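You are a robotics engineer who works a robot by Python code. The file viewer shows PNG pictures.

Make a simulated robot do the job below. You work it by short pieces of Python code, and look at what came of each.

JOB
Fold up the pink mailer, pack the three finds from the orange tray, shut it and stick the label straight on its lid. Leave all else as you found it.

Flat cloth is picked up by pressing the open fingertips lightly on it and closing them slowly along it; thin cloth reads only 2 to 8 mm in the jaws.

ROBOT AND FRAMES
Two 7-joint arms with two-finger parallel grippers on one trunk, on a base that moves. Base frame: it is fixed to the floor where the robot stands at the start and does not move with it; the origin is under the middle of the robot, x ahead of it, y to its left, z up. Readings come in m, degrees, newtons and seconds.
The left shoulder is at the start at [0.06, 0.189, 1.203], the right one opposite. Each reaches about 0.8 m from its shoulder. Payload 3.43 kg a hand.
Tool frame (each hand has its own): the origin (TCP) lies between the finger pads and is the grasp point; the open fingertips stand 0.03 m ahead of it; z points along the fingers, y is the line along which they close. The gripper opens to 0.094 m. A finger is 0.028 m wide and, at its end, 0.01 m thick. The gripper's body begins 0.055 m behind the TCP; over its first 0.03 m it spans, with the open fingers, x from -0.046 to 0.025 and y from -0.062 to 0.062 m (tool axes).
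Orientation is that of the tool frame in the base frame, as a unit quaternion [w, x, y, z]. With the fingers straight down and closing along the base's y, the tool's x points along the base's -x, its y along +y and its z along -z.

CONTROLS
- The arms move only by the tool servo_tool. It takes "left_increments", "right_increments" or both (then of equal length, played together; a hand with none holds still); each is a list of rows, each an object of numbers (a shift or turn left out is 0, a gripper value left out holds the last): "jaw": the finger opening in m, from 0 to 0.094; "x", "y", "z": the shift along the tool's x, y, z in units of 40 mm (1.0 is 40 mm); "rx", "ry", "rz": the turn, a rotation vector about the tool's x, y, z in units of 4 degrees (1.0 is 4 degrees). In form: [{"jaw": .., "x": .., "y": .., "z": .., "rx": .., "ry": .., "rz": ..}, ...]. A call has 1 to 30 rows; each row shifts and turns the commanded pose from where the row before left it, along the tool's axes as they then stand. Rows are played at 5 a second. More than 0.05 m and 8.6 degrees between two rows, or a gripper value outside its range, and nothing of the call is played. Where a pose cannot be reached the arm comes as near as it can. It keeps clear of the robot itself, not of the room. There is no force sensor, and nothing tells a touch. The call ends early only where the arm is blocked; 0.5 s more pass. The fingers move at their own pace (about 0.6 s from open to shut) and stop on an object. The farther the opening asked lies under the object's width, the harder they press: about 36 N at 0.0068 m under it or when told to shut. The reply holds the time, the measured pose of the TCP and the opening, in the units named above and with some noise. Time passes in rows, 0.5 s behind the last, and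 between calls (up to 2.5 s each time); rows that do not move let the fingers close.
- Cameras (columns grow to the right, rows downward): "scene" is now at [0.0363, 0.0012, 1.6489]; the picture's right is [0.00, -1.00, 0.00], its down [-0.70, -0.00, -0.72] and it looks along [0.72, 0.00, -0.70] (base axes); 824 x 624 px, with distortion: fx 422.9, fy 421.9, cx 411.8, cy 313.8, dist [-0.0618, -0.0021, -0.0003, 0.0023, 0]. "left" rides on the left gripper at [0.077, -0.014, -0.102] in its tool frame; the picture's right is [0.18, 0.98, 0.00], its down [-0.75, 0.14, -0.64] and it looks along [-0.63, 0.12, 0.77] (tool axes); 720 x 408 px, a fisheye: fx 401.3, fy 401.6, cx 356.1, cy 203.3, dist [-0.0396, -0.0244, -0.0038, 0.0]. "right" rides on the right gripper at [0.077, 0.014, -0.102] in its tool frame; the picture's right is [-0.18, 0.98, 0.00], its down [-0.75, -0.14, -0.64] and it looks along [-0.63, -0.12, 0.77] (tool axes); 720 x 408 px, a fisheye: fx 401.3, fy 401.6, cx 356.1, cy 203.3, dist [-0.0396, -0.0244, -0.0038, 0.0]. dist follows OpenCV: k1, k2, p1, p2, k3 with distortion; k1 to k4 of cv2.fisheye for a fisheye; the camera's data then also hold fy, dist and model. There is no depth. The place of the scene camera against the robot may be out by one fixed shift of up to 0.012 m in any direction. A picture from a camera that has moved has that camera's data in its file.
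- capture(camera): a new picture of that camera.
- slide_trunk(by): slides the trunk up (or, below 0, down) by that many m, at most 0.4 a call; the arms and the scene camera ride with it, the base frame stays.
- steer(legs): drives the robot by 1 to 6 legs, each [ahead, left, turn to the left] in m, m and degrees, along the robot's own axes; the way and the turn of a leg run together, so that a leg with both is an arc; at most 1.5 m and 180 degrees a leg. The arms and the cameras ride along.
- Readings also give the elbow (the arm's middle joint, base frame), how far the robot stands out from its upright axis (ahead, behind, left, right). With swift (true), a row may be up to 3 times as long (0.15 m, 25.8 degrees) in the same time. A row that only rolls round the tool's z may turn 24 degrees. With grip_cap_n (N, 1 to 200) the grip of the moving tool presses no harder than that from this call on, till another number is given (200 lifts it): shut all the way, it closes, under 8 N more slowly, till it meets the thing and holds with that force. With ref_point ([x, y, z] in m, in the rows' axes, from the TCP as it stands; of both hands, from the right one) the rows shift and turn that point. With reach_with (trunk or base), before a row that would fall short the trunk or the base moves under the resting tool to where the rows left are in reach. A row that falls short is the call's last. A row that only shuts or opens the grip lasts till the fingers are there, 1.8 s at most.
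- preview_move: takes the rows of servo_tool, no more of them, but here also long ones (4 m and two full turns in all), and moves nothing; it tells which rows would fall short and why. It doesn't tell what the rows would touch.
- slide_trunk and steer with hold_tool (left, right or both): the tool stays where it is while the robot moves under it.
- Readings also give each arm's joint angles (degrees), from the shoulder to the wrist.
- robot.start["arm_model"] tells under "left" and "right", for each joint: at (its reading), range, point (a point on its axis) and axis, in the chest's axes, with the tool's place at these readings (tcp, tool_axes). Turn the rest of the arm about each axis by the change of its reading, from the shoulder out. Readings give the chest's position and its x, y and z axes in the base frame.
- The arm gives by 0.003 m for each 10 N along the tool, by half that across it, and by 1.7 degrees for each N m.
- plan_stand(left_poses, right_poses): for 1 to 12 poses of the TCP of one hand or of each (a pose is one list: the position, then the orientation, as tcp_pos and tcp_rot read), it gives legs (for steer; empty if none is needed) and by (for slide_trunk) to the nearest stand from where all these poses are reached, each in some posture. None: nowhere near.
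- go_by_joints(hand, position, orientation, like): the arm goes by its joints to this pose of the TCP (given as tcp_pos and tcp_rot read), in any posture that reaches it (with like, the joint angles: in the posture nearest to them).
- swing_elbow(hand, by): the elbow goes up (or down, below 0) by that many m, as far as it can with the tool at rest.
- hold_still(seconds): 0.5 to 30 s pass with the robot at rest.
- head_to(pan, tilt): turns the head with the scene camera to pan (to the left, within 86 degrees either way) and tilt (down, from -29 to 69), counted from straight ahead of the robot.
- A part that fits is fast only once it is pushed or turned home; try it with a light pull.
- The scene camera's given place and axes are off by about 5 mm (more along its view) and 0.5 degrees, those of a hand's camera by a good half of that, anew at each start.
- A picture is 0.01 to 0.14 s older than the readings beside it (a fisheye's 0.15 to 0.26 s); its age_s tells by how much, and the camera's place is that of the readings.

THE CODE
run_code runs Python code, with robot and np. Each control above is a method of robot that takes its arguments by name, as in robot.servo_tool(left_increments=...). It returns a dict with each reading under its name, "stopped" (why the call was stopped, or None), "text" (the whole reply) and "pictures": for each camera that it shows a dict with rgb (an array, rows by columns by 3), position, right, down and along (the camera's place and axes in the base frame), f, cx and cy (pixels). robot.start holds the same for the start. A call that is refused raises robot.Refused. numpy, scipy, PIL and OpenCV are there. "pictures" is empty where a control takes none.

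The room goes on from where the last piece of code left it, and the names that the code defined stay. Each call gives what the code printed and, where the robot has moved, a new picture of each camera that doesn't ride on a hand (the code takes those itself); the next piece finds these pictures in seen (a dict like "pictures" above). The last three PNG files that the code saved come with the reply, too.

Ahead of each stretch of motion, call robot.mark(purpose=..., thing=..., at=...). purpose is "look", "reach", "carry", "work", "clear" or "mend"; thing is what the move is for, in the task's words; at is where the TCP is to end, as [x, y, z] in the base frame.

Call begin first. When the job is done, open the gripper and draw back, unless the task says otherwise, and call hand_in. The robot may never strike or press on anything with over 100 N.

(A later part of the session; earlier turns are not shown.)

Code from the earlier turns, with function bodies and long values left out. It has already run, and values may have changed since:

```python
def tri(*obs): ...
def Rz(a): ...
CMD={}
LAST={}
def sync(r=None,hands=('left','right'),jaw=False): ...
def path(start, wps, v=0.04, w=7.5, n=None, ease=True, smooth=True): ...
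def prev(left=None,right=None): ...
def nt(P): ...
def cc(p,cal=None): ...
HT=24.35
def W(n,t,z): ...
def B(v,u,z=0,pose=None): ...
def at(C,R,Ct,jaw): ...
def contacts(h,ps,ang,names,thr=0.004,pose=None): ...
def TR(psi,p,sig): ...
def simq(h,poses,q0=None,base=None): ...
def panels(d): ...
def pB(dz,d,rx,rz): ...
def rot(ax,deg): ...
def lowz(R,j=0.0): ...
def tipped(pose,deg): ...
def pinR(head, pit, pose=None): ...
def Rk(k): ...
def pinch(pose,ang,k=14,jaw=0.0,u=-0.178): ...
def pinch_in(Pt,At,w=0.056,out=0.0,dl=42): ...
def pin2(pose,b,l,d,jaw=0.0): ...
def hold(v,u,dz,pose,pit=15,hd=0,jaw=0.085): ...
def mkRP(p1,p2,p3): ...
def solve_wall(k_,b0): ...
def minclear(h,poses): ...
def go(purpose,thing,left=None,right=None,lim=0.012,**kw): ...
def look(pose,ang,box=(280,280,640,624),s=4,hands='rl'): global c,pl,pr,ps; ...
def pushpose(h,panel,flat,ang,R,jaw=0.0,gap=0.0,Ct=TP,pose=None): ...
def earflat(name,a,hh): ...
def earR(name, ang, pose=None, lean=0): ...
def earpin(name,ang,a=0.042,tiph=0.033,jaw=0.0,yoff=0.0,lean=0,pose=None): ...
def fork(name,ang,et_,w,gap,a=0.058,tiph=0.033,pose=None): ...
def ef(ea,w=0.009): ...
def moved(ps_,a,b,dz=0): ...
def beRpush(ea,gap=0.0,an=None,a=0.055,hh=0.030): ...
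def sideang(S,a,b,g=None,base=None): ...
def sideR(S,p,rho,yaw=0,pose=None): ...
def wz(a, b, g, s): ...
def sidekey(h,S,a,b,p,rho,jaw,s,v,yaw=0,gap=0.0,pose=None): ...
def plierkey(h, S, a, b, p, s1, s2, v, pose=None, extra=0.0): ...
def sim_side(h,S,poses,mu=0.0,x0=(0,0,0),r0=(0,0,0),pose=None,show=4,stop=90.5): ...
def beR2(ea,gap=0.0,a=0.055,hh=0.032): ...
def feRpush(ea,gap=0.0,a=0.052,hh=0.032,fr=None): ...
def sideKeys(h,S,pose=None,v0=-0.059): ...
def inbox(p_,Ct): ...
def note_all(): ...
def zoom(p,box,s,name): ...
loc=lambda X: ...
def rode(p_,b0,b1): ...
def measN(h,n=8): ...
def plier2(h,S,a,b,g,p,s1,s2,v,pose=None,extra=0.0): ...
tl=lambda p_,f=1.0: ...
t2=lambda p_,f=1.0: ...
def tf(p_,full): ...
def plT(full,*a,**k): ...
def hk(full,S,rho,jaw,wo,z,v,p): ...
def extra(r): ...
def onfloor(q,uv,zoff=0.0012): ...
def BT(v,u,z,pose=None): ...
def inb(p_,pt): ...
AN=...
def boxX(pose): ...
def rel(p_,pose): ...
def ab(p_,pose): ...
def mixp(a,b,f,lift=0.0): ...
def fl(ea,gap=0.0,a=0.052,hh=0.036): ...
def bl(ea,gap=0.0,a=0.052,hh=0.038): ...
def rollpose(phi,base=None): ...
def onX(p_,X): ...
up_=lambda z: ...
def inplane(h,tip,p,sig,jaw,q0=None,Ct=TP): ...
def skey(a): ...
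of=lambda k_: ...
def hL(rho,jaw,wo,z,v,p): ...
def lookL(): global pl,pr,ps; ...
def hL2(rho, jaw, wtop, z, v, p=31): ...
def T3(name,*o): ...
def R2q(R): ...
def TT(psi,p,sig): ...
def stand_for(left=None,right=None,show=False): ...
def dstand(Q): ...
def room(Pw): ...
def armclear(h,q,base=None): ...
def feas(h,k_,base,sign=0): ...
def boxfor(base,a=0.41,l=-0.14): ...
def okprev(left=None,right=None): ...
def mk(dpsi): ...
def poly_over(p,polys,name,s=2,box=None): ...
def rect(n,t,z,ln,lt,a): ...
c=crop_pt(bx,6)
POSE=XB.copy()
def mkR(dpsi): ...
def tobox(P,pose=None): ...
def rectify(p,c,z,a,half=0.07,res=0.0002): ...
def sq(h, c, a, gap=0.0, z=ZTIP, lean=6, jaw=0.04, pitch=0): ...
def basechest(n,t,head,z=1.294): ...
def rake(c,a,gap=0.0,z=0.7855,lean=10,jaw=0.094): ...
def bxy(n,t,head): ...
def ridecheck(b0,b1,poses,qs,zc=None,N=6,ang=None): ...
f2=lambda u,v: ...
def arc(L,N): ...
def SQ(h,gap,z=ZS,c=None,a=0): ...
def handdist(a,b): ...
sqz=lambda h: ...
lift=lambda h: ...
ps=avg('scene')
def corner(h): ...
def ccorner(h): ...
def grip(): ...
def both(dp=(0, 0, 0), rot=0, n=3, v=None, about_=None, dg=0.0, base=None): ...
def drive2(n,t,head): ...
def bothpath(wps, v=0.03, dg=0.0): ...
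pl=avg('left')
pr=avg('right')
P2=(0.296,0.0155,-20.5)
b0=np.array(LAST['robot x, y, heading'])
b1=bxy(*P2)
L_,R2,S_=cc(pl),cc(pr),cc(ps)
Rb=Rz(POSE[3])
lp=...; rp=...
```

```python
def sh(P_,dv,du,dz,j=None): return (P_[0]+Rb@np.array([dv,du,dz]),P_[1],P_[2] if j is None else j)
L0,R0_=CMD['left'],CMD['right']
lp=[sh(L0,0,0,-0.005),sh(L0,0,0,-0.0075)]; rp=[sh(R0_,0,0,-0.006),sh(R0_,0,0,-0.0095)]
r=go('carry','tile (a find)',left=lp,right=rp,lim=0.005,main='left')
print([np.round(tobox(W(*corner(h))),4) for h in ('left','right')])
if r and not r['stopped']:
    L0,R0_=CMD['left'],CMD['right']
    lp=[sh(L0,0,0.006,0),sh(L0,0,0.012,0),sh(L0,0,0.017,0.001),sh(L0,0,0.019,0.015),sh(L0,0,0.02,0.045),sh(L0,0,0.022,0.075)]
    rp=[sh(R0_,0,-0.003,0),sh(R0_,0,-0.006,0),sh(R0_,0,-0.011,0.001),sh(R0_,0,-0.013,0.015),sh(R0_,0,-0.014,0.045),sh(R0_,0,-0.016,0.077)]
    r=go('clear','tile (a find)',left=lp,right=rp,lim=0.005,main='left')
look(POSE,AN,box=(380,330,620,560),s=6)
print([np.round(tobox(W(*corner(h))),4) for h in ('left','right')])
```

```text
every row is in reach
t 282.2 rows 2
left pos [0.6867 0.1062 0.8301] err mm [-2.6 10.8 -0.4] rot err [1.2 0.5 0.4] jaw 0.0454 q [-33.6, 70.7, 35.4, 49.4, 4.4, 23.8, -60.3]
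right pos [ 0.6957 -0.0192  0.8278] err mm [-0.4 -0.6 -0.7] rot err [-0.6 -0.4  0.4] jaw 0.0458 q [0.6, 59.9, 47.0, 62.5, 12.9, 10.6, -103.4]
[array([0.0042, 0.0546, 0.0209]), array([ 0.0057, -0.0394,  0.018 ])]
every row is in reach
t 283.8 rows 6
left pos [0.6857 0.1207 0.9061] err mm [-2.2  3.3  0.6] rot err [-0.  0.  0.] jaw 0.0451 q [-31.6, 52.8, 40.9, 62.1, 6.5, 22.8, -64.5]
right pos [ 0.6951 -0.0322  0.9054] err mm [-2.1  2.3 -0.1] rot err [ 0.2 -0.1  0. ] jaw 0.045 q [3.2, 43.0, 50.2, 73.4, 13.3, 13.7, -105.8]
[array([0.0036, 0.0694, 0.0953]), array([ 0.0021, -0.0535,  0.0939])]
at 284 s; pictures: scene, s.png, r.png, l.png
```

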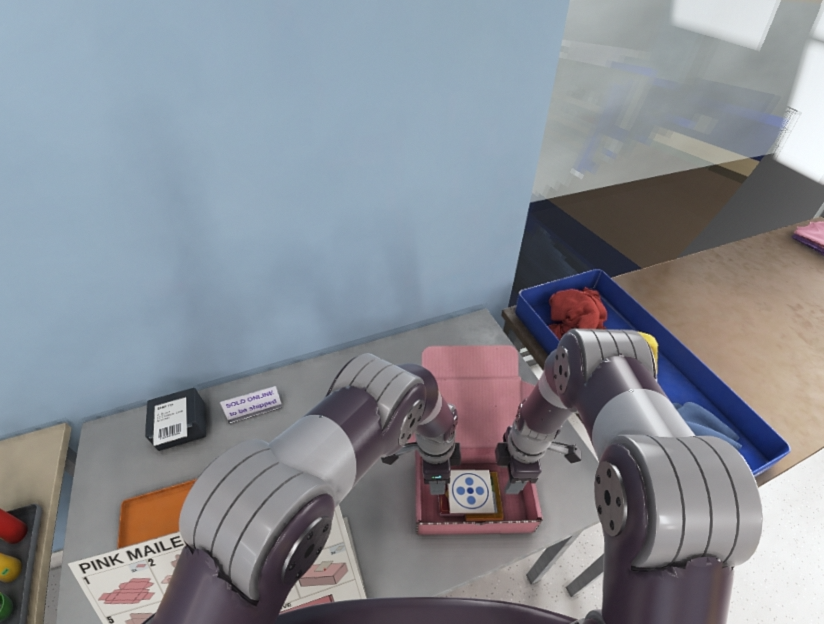

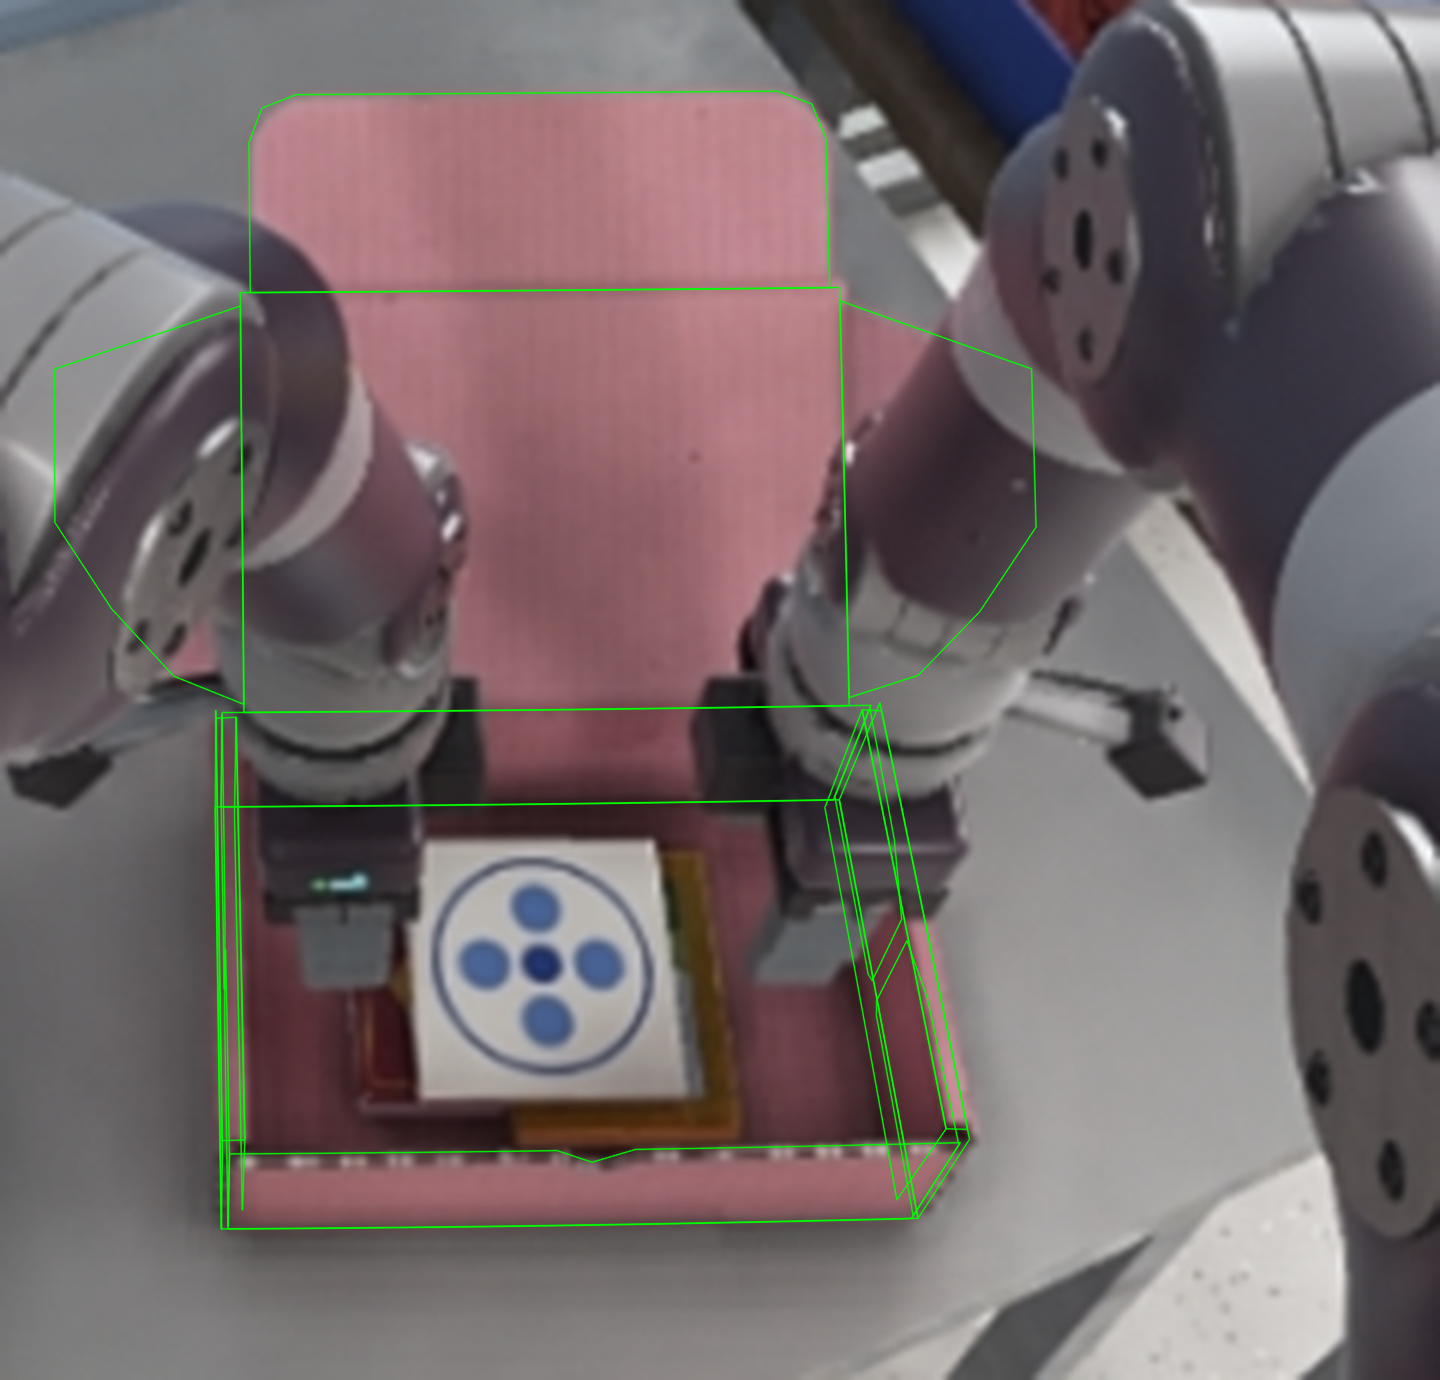

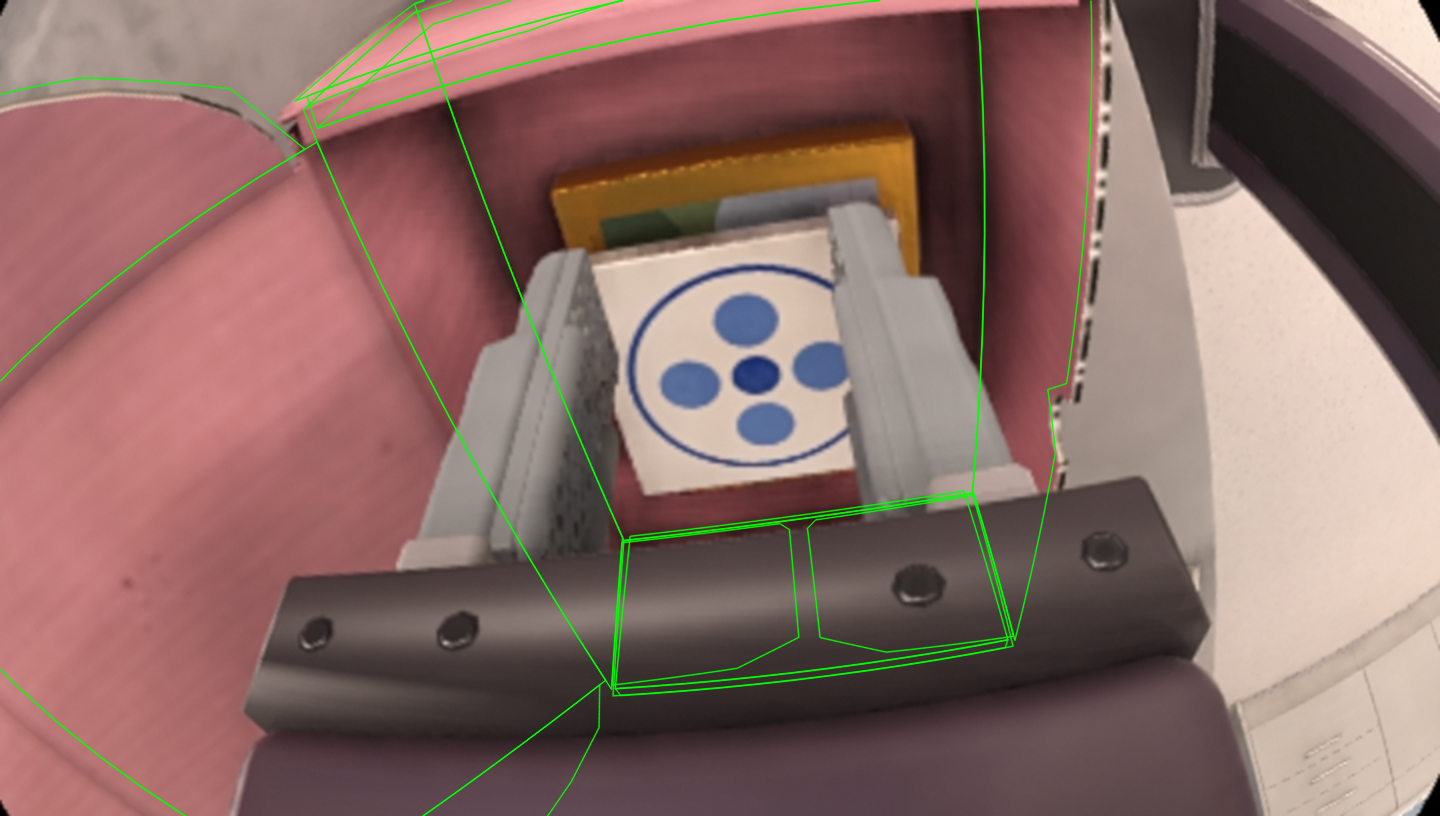

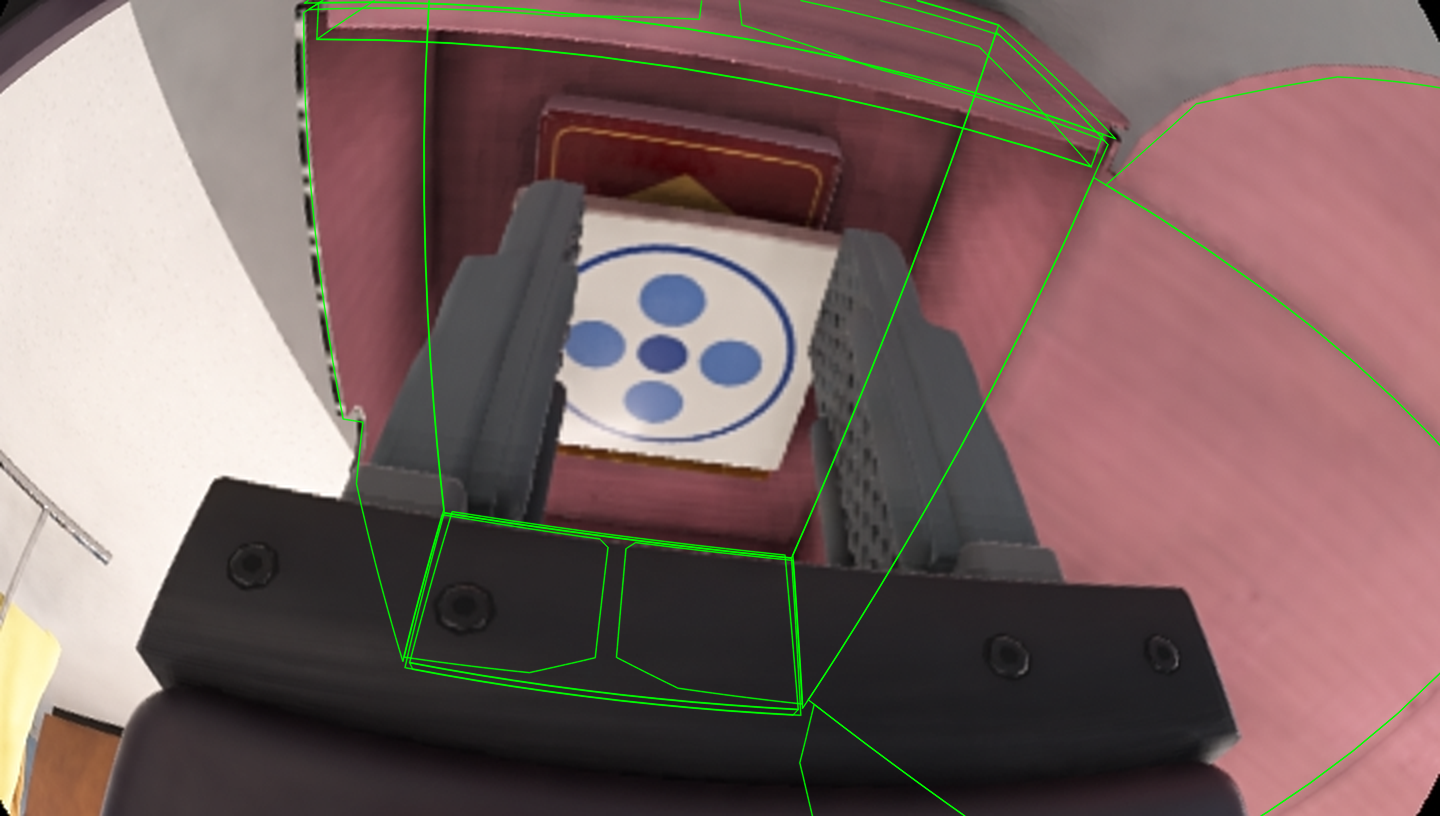

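```python
sync(); CMD['left'][2]=0.045; CMD['right'][2]=0.045
D2=0.0796; HB=0.0779; LD=0.1558; LW2=0.113; TF=0.0743; HT2=0.0012
rad=np.radians
def ed(l): return np.array([-np.sin(rad(l)),0,np.cos(rad(l))])
def nin(l): return np.array([-np.cos(rad(l)),0,-np.sin(rad(l))])
HG=np.array([D2,0,HB]); EU=np.array([0,1.,0])
def Bv(x): return B(*x)
def thinge(l): return HG+LD*ed(l)
UF=-0.063; ENG=0.038
def pinch(l,tau,jaw=0.001,m=0.0,u=None,back=0.0):
    # right hand on the tuck's free edge; m: tool pitch ahead of the tuck's direction; far pad at the edge
    th=l+tau; E=thinge(l)+TF*ed(th)+EU*(UF if u is None else u); R=TR(0,th+m,90)
    return at(Bv(E),R,(0,-max(jaw/2-HT2,0),0.03-ENG+back),jaw)
def fcorn(h,jaw,s,closed=False):
    ys=(-jaw/2-0.009,jaw/2+0.009) if closed else (s*jaw/2,s*(jaw/2+0.009))
    return np.array([(x,y,0.03) for x in (-0.014,0.014) for y in ys])
def flapdir(l,dl,s): return s*EU*np.cos(rad(dl))+nin(l)*np.sin(rad(dl))
def flapout(l,dl,s): return s*EU*np.sin(rad(dl))-nin(l)*np.cos(rad(dl))
LEANL=15; JV=0.06
def RV(): return TR(-90,LEANL,-135)
def Vfold(l,dl,b=0.042,d=0.10,gap=0.0,jaw=JV):
    R=RV(); Rl=Rz(POSE[3]).T@R; C=fcorn('left',jaw,-1); n_=flapout(l,dl,1)
    w=C@Rl.T@n_; wt=np.exp(-(w-w.min())/0.001); cp=(C*wt[:,None]).sum(0)/wt.sum()
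    X=HG+EU*LW2+d*ed(l)+b*flapdir(l,dl,1)+(HT2+gap+(cp@Rl.T@n_-w.min()))*n_
    return at(Bv(X),R,cp,jaw)
def Vhold(l,dl,d=0.108,jaw=JV,gap=0.0):
    R=RV(); Rl=Rz(POSE[3]).T@R; Cf=fcorn('left',jaw,-1)@Rl.T; Cl=fcorn('left',jaw,1)@Rl.T
    nl=-nin(l); nf=flapout(l,dl,1); cl=Cl[np.argmin(Cl@nl)]; cf=Cf[np.argmin(Cf@nf)]
    A=np.array([nl,nf,ed(l)]); b=np.array([HT2+gap+(HG-cl)@nl,HT2+(HG+EU*LW2-cf)@nf,d+(HG-cl)@ed(l)])
    p=np.linalg.solve(A,b); x=p+cf-HG-EU*LW2
    Vhold.info=(round(float(x@ed(l)),3),round(float(x@flapdir(l,dl,1)),3),round(float((p+cl)[1]),3))
    return (Bv(p),R,jaw)
PSR=45; PR=52
def Rflap(l,dl,d=0.098,b=0.045,gap=0.0,jaw=0.0):
    R=TR(PSR,PR,90+PSR); Rl=Rz(POSE[3]).T@R; C=fcorn('right',jaw,1,True); n_=flapout(l,max(dl,90-PSR),-1)
    w=C@Rl.T@n_; cp=C[np.argmin(w)] if dl>90-PSR+5 else np.array([-0.014,-0.009,0.03])
    hp=HG-EU*LW2+d*ed(l)
    X=hp+b*flapdir(l,dl,-1) if dl>=90-PSR else hp+0.07*flapdir(l,dl,-1)-(0.07-b)*flapdir(l,90-PSR,-1)
    return at(Bv(X+(HT2+gap)*n_),R,cp,jaw)
def Rtuck(l,tau,s=0.04,p=30,u=-0.045,gap=0.0,jaw=0.0):
    R=TR(0,p,90); Rl=Rz(POSE[3]).T@R; th=l+tau; n_=-nin(th); ys=np.array([[0,-0.009,0.03],[0,0.009,0.03]]); w=ys@Rl.T@n_
    wt=np.exp(-(w-w.min())/0.001); cp=(ys*wt[:,None]).sum(0)/wt.sum()
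    return at(Bv(thinge(l)+s*ed(th)+EU*u+(HT2+gap+cp@Rl.T@n_-w.min())*n_),R,cp,jaw)
ALLP=['lid','tuck','dustL','dustR','outL','outR','topL','topR','front','back']
def A_(l,tau,dL,dR): a=dict(AN); a.update(lid=l,tuck=tau,dustL=dL,dustR=dR); return a
b=LAST['robot x, y, heading']; cn=nt(LAST['chest position'])
K=[('right',pinch(-50,0,0.094,62),A_(-50,0,0,30)),('right',pinch(-15,8,0.06,32),A_(-15,8,0,30)),('right',pinch(-15,45),A_(-15,45,0,30)),('right',pinch(-45,117),A_(-45,117,0,30)),('right',pinch(2,60),A_(2,60,0,30)),
 ('left',Vfold(2,0),A_(2,60,0,30)),('left',Vfold(2,50),A_(2,60,50,30)),('left',Vhold(2,100),A_(2,60,100,30)),('left',Vhold(48,100,0.10),A_(48,56,100,100)),('left',Vhold(68,90,0.10),A_(68,110,90,90)),
 ('right',Rflap(2,30),A_(2,56,100,30)),('right',Rflap(2,100),A_(2,56,100,100)),('right',Rflap(48,100),A_(48,56,100,100)),('right',Rtuck(48,56),A_(48,56,90,90)),('right',Rtuck(48,110),A_(48,110,90,90)),('right',Rtuck(68,110),A_(68,110,90,90))]
for h,k,a in K:
    print(h[0],a['lid'],a['tuck'],a['dustL'],a['dustR'],np.round(tobox(k[0]),3),[[feas(h,k,(cn[0],cn[1],z,b[2]),sg) for sg in (1,-1)] for z in (1.292,1.38)],contacts(h,k,a,ALLP,0.008))
for l in (2,25,48,68): Vhold(l,100,0.108-0.008*min(l/48,1)); print(l,Vhold.info)
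```

```text
r -50 0 0 30 [ 0.213 -0.063  0.208] [[(22, 0.375), None], [(23, 0.382), None]] {'tuck:tip2': 7.7, 'tuck:shank2': 1.2}
r -15 8 0 30 [ 0.106 -0.063  0.283] [[(48, 0.329), (48, 0.329)], [(29, 0.329), (59, 0.329)]] {'tuck:tip2': 5.8, 'tuck:shank2': 1.3}
r -15 45 0 30 [ 0.087 -0.063  0.286] [[(22, 0.318), (43, 0.318)], [None, (53, 0.318)]] {'tuck:tip': -9.9, 'tuck:shank': -13.9}
r -45 117 0 30 [ 0.127 -0.063  0.209] [[None, (41, 0.27)], [None, (41, 0.27)]] {'tuck:tip': -9.9, 'tuck:shank': -13.9}
r 2 60 0 30 [ 0.016 -0.063  0.265] [[None, (35, 0.28)], [None, (32, 0.28)]] {'tuck:tip': -9.9, 'tuck:shank': -13.9}
l 2 60 0 30 [0.115 0.146 0.211] [[(21, 0.182), (11, 0.182)], [(24, 0.182), (14, 0.182)]] {'dustL:tip2': 1.2, 'dustL:shank2': -1.6}
l 2 60 50 30 [0.078 0.136 0.209] [[(26, 0.153), (17, 0.154)], [(26, 0.153), (22, 0.153)]] {'dustL:tip2': 1.8, 'dustL:shank2': 6.3}
l 2 60 100 30 [0.066 0.104 0.207] [[(28, 0.16), (18, 0.16)], [(28, 0.159), (24, 0.16)]] {'lid:tip': 1.5, 'lid:shank': 2.2, 'tuck:body': -0.9, 'tuck:shank': 3.4, 'dustL:tip2': 1.3, 'dustL:shank2': 7.5}
l 48 56 100 100 [-0.005  0.105  0.167] [[(29, 0.1), (44, 0.1)], [(24, 0.1), (52, 0.1)]] {'lid:tip': 2.3, 'lid:shank2': 7.5, 'dustL:tip2': 1.7, 'dustL:shank2': 4.6}
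l 68 110 90 90 [-0.024  0.111  0.137] [[(23, 0.079), (56, 0.079)], [(25, 0.079), (59, 0.079)]] {'lid:tip': 2.4, 'dustL:tip2': 1.5, 'dustL:shank2': 7.8}
r 2 56 100 30 [ 0.049 -0.187  0.187] [[(3, 0.419), (59, 0.419)], [(3, 0.469), (59, 0.469)]] {'dustR:tip': 1.2, 'dustR:shank': 1.4}
r 2 56 100 100 [ 0.021 -0.137  0.186] [[(4, 0.419), (57, 0.419)], [(4, 0.419), (59, 0.419)]] {'dustR:tip': 1.6}
r 48 56 100 100 [-0.034 -0.137  0.122] [[(3, 0.404), (58, 0.404)], [(3, 0.404), (59, 0.404)]] {'dustR:tip': 1.9}
r 48 56 90 90 [-0.083 -0.045  0.204] [[None, (32, 0.265)], [None, (41, 0.265)]] {'tuck:tip': 1.3}
r 48 110 90 90 [-0.075 -0.045  0.167] [[None, (35, 0.255)], [None, (47, 0.255)]] {'tuck:tip': 2.2}
r 68 110 90 90 [-0.09  -0.045  0.118] [[None, (41, 0.245)], [None, (51, 0.245)]] {'tuck:tip': 2.1, 'tuck:shank': 7.6}
2 (0.098, 0.042, 0.066)
25 (0.112, 0.042, 0.066)
48 (0.124, 0.036, 0.067)
68 (0.135, 0.025, 0.069)
at 284 s; pictures: none, as the robot has not moved
```

```python
k_,psi=inplane('right',B(0.12,-0.063,0.26),30,90,0.01); print('psi in plane at u=-0.063:',psi)
k_,psi2=inplane('right',B(0.12,-0.05,0.26),30,90,0.01); UF=-0.063+(0-psi)/(psi2-psi)*0.013; print(UF)
def offs(k,dx=0,dy=0,dz=0,j=None): return (k[0]+k[1]@np.array([dx,dy,dz]),k[1],k[2] if j is None else j)
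F0=pinch(-50,0,0.094,62,back=0.010)
app=path(CMD['right'],[(B(0.06,UF,0.21),TR(0,4,90),0.07),offs(F0,0,0.005,-0.05),offs(F0,0,-0.008,-0.022),offs(F0,0,-0.008,0)],v=0.035)
def forkseq():
    S=[];A=[]
    for l,tau,m,jaw,bk in ((-48,1,60,0.094,0.010),(-42,4,53,0.088,0.008),(-34,6,45,0.078,0.005),(-26,8,38,0.066,0.002),(-20,12,31,0.05,0),(-16,22,21,0.03,0),(-15,34,11,0.014,0),(-15,46,0,0.001,0)):
        S.append(pinch(l,tau,jaw,m,back=bk)); A.append(A_(l,tau,0,30))
    return S,A
S1,A1=forkseq()
cre=[(-19,56),(-24,67),(-30,79),(-35,91),(-40,102),(-43,111),(-45,117)]
bk=[(-42,113),(-36,106),(-28,97),(-20,89),(-12,82),(-5,76),(0,72),(2,70)]
S2=[pinch(l,t) for l,t in cre]; S3=[pinch(l,t) for l,t in bk]
allr=app+S1+S2+S3
Q,wst=simq('right',allr); print(wst,len(app))
for i,x in enumerate(allr):
    if i%2==0: print(i,np.round(tobox(x[0]),3),np.round(Q[i]),contacts('right',x,AN,ALLP,0.012) if i<len(app) else '')
print([contacts('right',x,a,['lid','dustR','topR'],0.01) for x,a in zip(S1+S2,A1+[A_(l,t,0,30) for l,t in cre])])
LW_=Vfold(2,0,gap=0.012); LW_=(LW_[0]+Rb@np.array([0,0.112,0.01]),LW_[1],JV)
lap=path(CMD['left'],[(B(0.02,0.12,0.2),TR(-90,6,-100),0.05),(B(0.08,0.215,0.24),TR(-90,12,-122),JV),LW_],n=len(app))
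Q,wst=simq('left',lap); print(wst,[ (round(armclear('left',q)['sheet'],3),round(min(v for k,v in minclear('left',[x]).items() if k[0]=='sheet'),3),contacts('left',x,AN,ALLP,0.02)) for q,x in zip(Q,lap)])
print([contacts('left',LW_,A_(l,0,0,30),['dustL','lid'],0.04) for l in (-50,-30,-10,2)])
r=prev(right=allr[:len(app)+len(S1)+len(S2)])
```

```text
psi in plane at u=-0.063: -0.2433398223373624
-0.06096302554477507
0.09683647167552767 10
0 [ 0.011 -0.067  0.144] [   2.   41.   48.   75.   10.   15. -102.] {}
2 [ 0.049 -0.062  0.2  ] [  0.  36.  43.  77.   1.  20. -92.] {}
4 [ 0.104 -0.06   0.237] [ -0.  38.  37.  71.  -0.  27. -90.] {}
6 [ 0.171 -0.061  0.263] [  0.  46.  29.  59.  -0.  35. -90.] {}
8 [ 0.216 -0.061  0.235] [  0.  60.  22.  46.  -0.  39. -90.] {'tuck:tip2': 9.9}
10 [ 0.205 -0.061  0.224] [  0.  58.  26.  49.  -0.  34. -90.] 
12 [ 0.166 -0.061  0.259] [  0.  41.  35.  64.  -0.  23. -90.] 
14 [ 0.124 -0.061  0.281] [  0.  26.  44.  78.  -0.   9. -90.] 
16 [ 0.095 -0.061  0.289] [  0.  16.  51.  87.   0.  -5. -90.] 
18 [ 0.09  -0.061  0.278] [  0.  15.  56.  89.   0. -17. -90.] 
20 [ 0.107 -0.061  0.256] [  0.  21.  62.  84.   0. -36. -90.] 
22 [ 0.121 -0.061  0.228] [  0.  32.  67.  74.   0. -56. -90.] 
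24 [ 0.127 -0.061  0.209] [  0.  42.  70.  65.   0. -69. -90.] 
26 [ 0.109 -0.061  0.227] [  0.  35.  72.  72.   0. -68. -90.] 
28 [ 0.071 -0.061  0.248] [  0.  25.  76.  82.   0. -72. -90.] 
30 [ 0.03  -0.061  0.255] [  0.  21.  81.  87.   0. -80. -90.] 
32 [ 0.011 -0.061  0.254] [  0.  21.  84.  88.   0. -85. -90.] 
[{}, {}, {}, {}, {}, {}, {}, {}, {}, {}, {}, {}, {}, {}, {}]
0.06624534382559484 [(0.138, 0.083, {}), (0.133, 0.082, {}), (0.131, 0.089, {}), (0.128, 0.094, {}), (0.129, 0.087, {}), (0.137, 0.095, {}), (0.148, 0.098, {}), (0.161, 0.105, {}), (0.176, 0.121, {}), (0.183, 0.132, {})]
[{}, {'dustL:tip': 33.4}, {}, {}]
every row is in reach
at 284 s; pictures: scene
```

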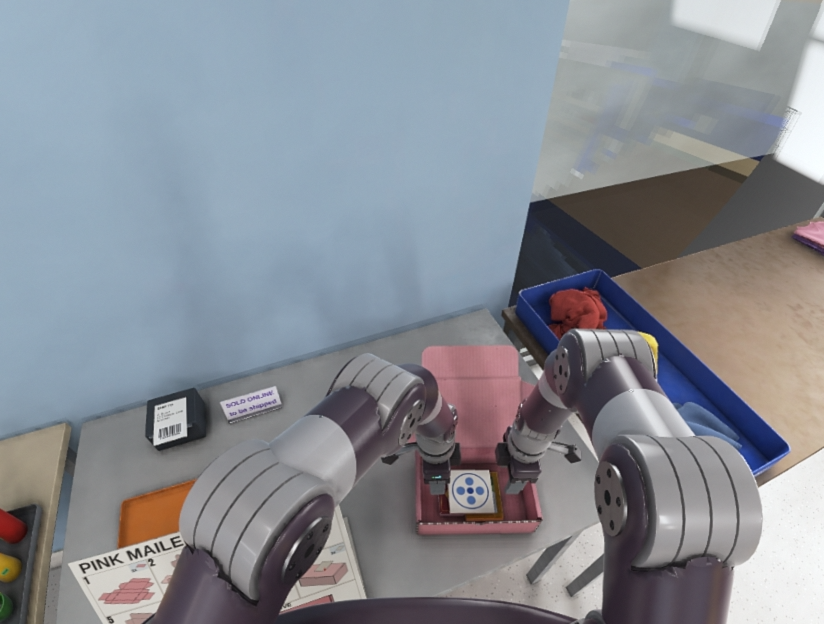

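```python
app1=path(CMD['right'],[(B(0.06,UF,0.21),TR(0,4,90),0.07),offs(F0,0,0.012,-0.055),offs(F0,0,-0.008,-0.036)],v=0.035,n=10)
lap=path(CMD['left'],[(B(0.02,0.12,0.2),TR(-90,6,-100),0.05),(B(0.08,0.215,0.24),TR(-90,12,-122),JV),LW_],n=len(app1))
print([contacts('right',x,AN,ALLP,0.012) for x in app1])
r=go('reach','tuck flap of the pink mailer',left=lap,right=app1)
look(POSE,AN,box=(380,310,620,560),s=5)
```

```text
[{}, {}, {}, {}, {}, {}, {}, {}, {}, {}]
every row is in reach
t 287.5 rows 10
left pos [0.798  0.3012 1.0005] err mm [ 0.4 -0.  -1.4] rot err [ 0.2 -0.   0.1] jaw 0.0594 q [-1.0, 47.3, 38.2, 52.7, 21.7, 43.5, -150.1]
right pos [ 0.9037 -0.0095  1.0346] err mm [ 1.5  1.8 -0.5] rot err [0.  0.2 0. ] jaw 0.0941 q [0.0, 55.8, 23.2, 49.3, -0.1, 39.7, -89.8]
at 287 s; pictures: scene, s.png, r.png, l.png
```

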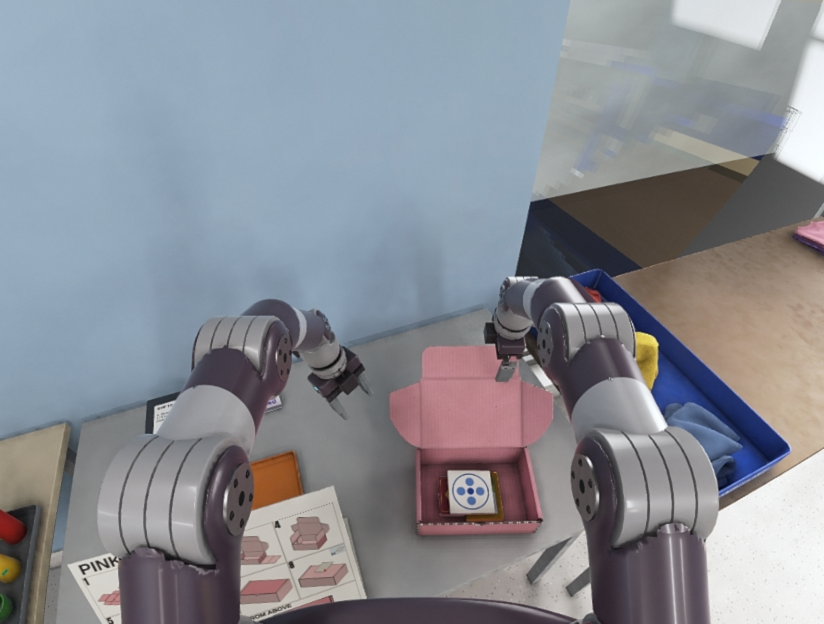

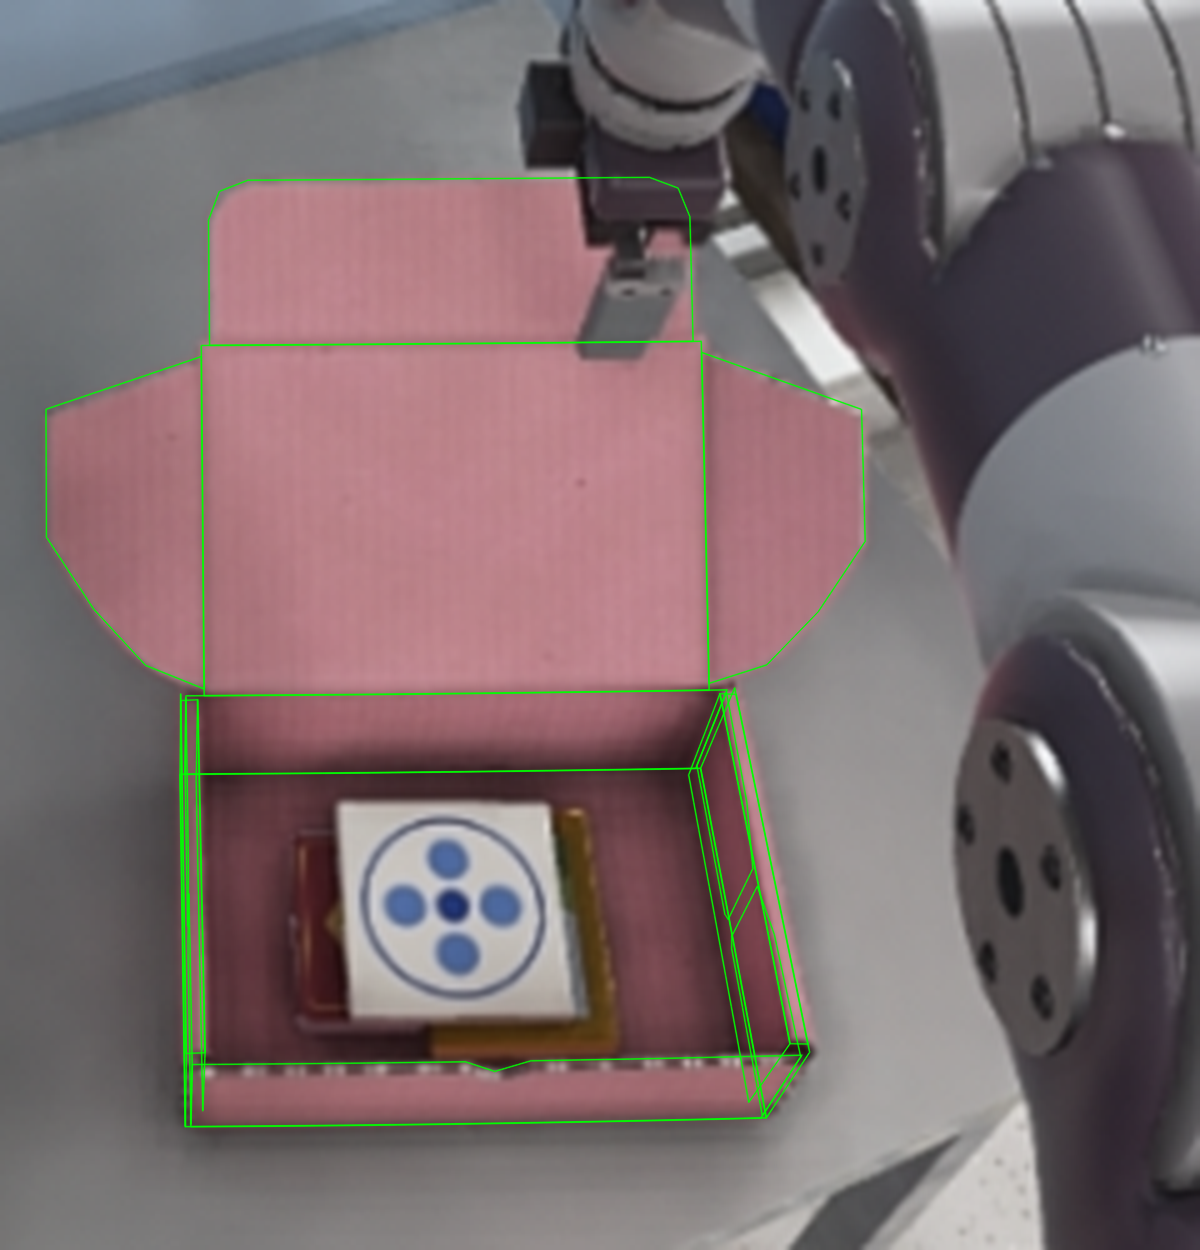

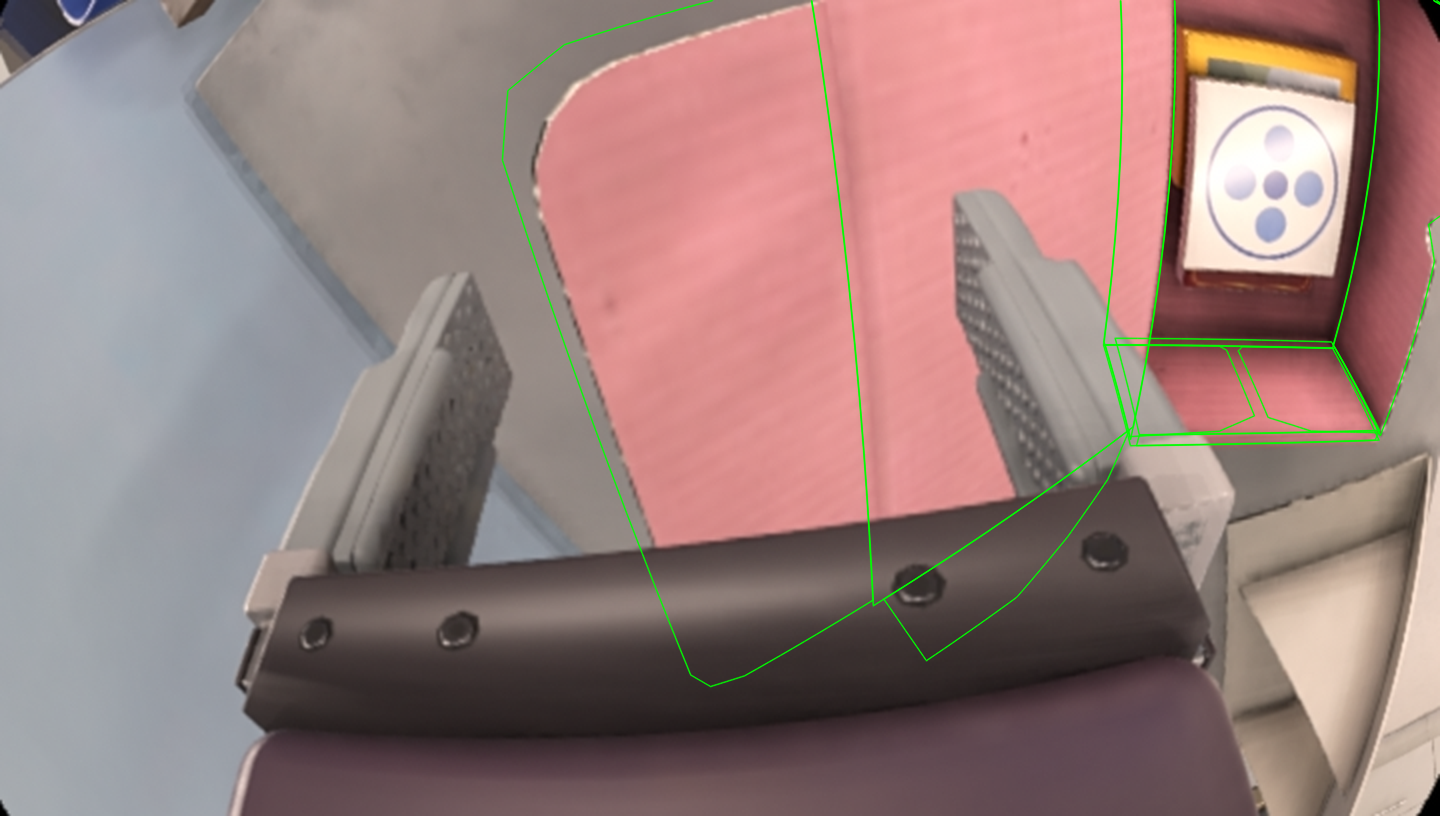

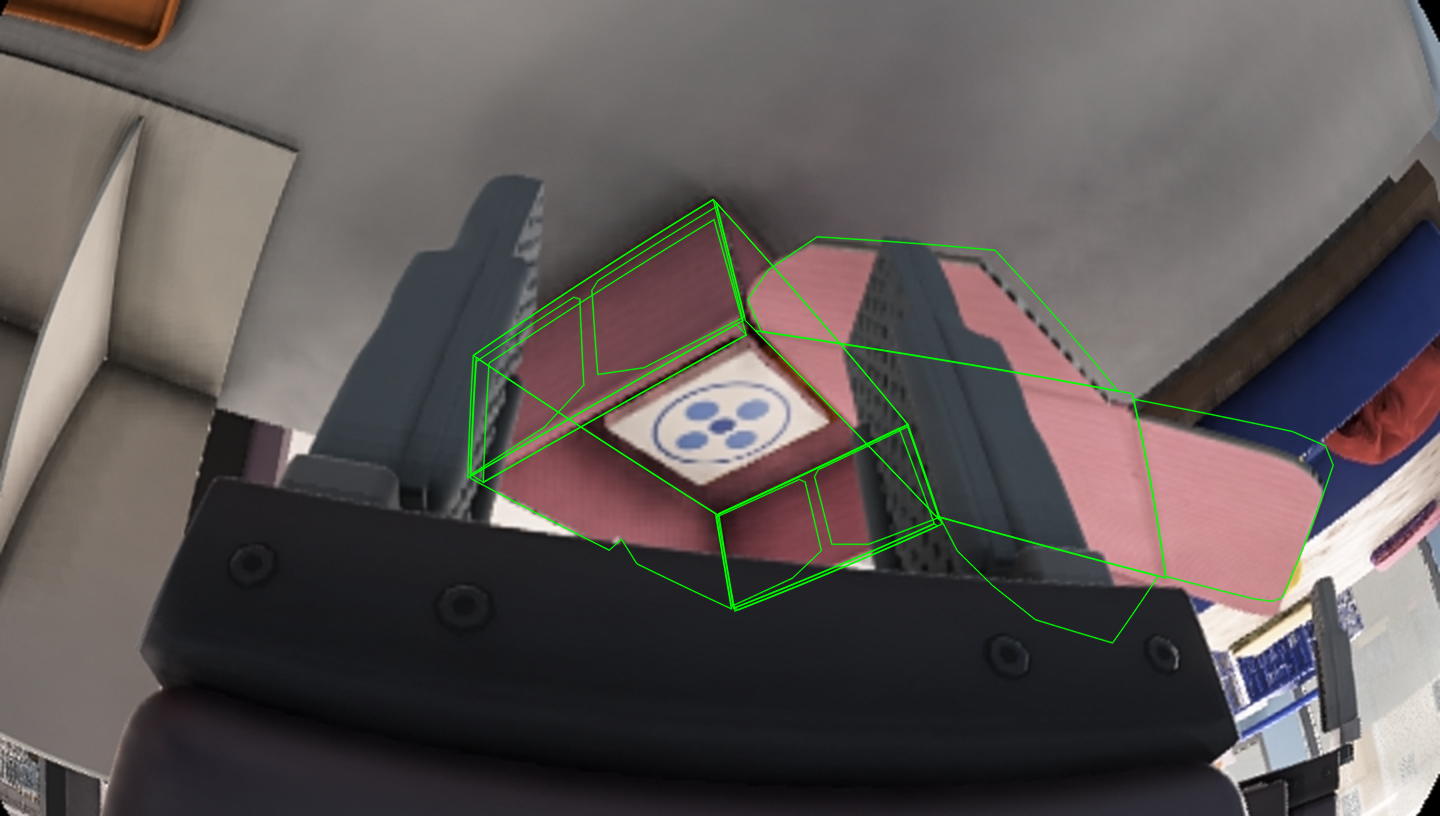

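```python
AN['lid']=-48
F0=pinch(-48,0,0.094,60,back=0.010)
s=[offs(F0,0,-0.009,-0.018),offs(F0,0,-0.007,0.0),pinch(-46,1,0.094,58,back=0.010)]+S1[1:5]+[pinch(-18,15,0.042,27)]
print([round(np.linalg.norm(a[0]-b_[0]),3) for a,b_ in zip([CMD['right']]+s,s)])
r=go('work','lid of the pink mailer',right=s)
look(POSE,A_(-18,15,0,30),box=(380,310,620,560),s=5)
```

```text
[np.float64(0.011), np.float64(0.018), np.float64(0.014), np.float64(0.015), np.float64(0.028), np.float64(0.027), np.float64(0.021), np.float64(0.008)]
every row is in reach
t 289.5 rows 8
right pos [ 0.81   -0.0157  1.0674] err mm [1.8 1.7 2.5] rot err [ 0.1 -0.1  0.1] jaw 0.0428 q [0.2, 22.7, 44.3, 81.6, 1.4, 7.2, -91.6]
at 289 s; pictures: scene, s.png, r.png, l.png
```

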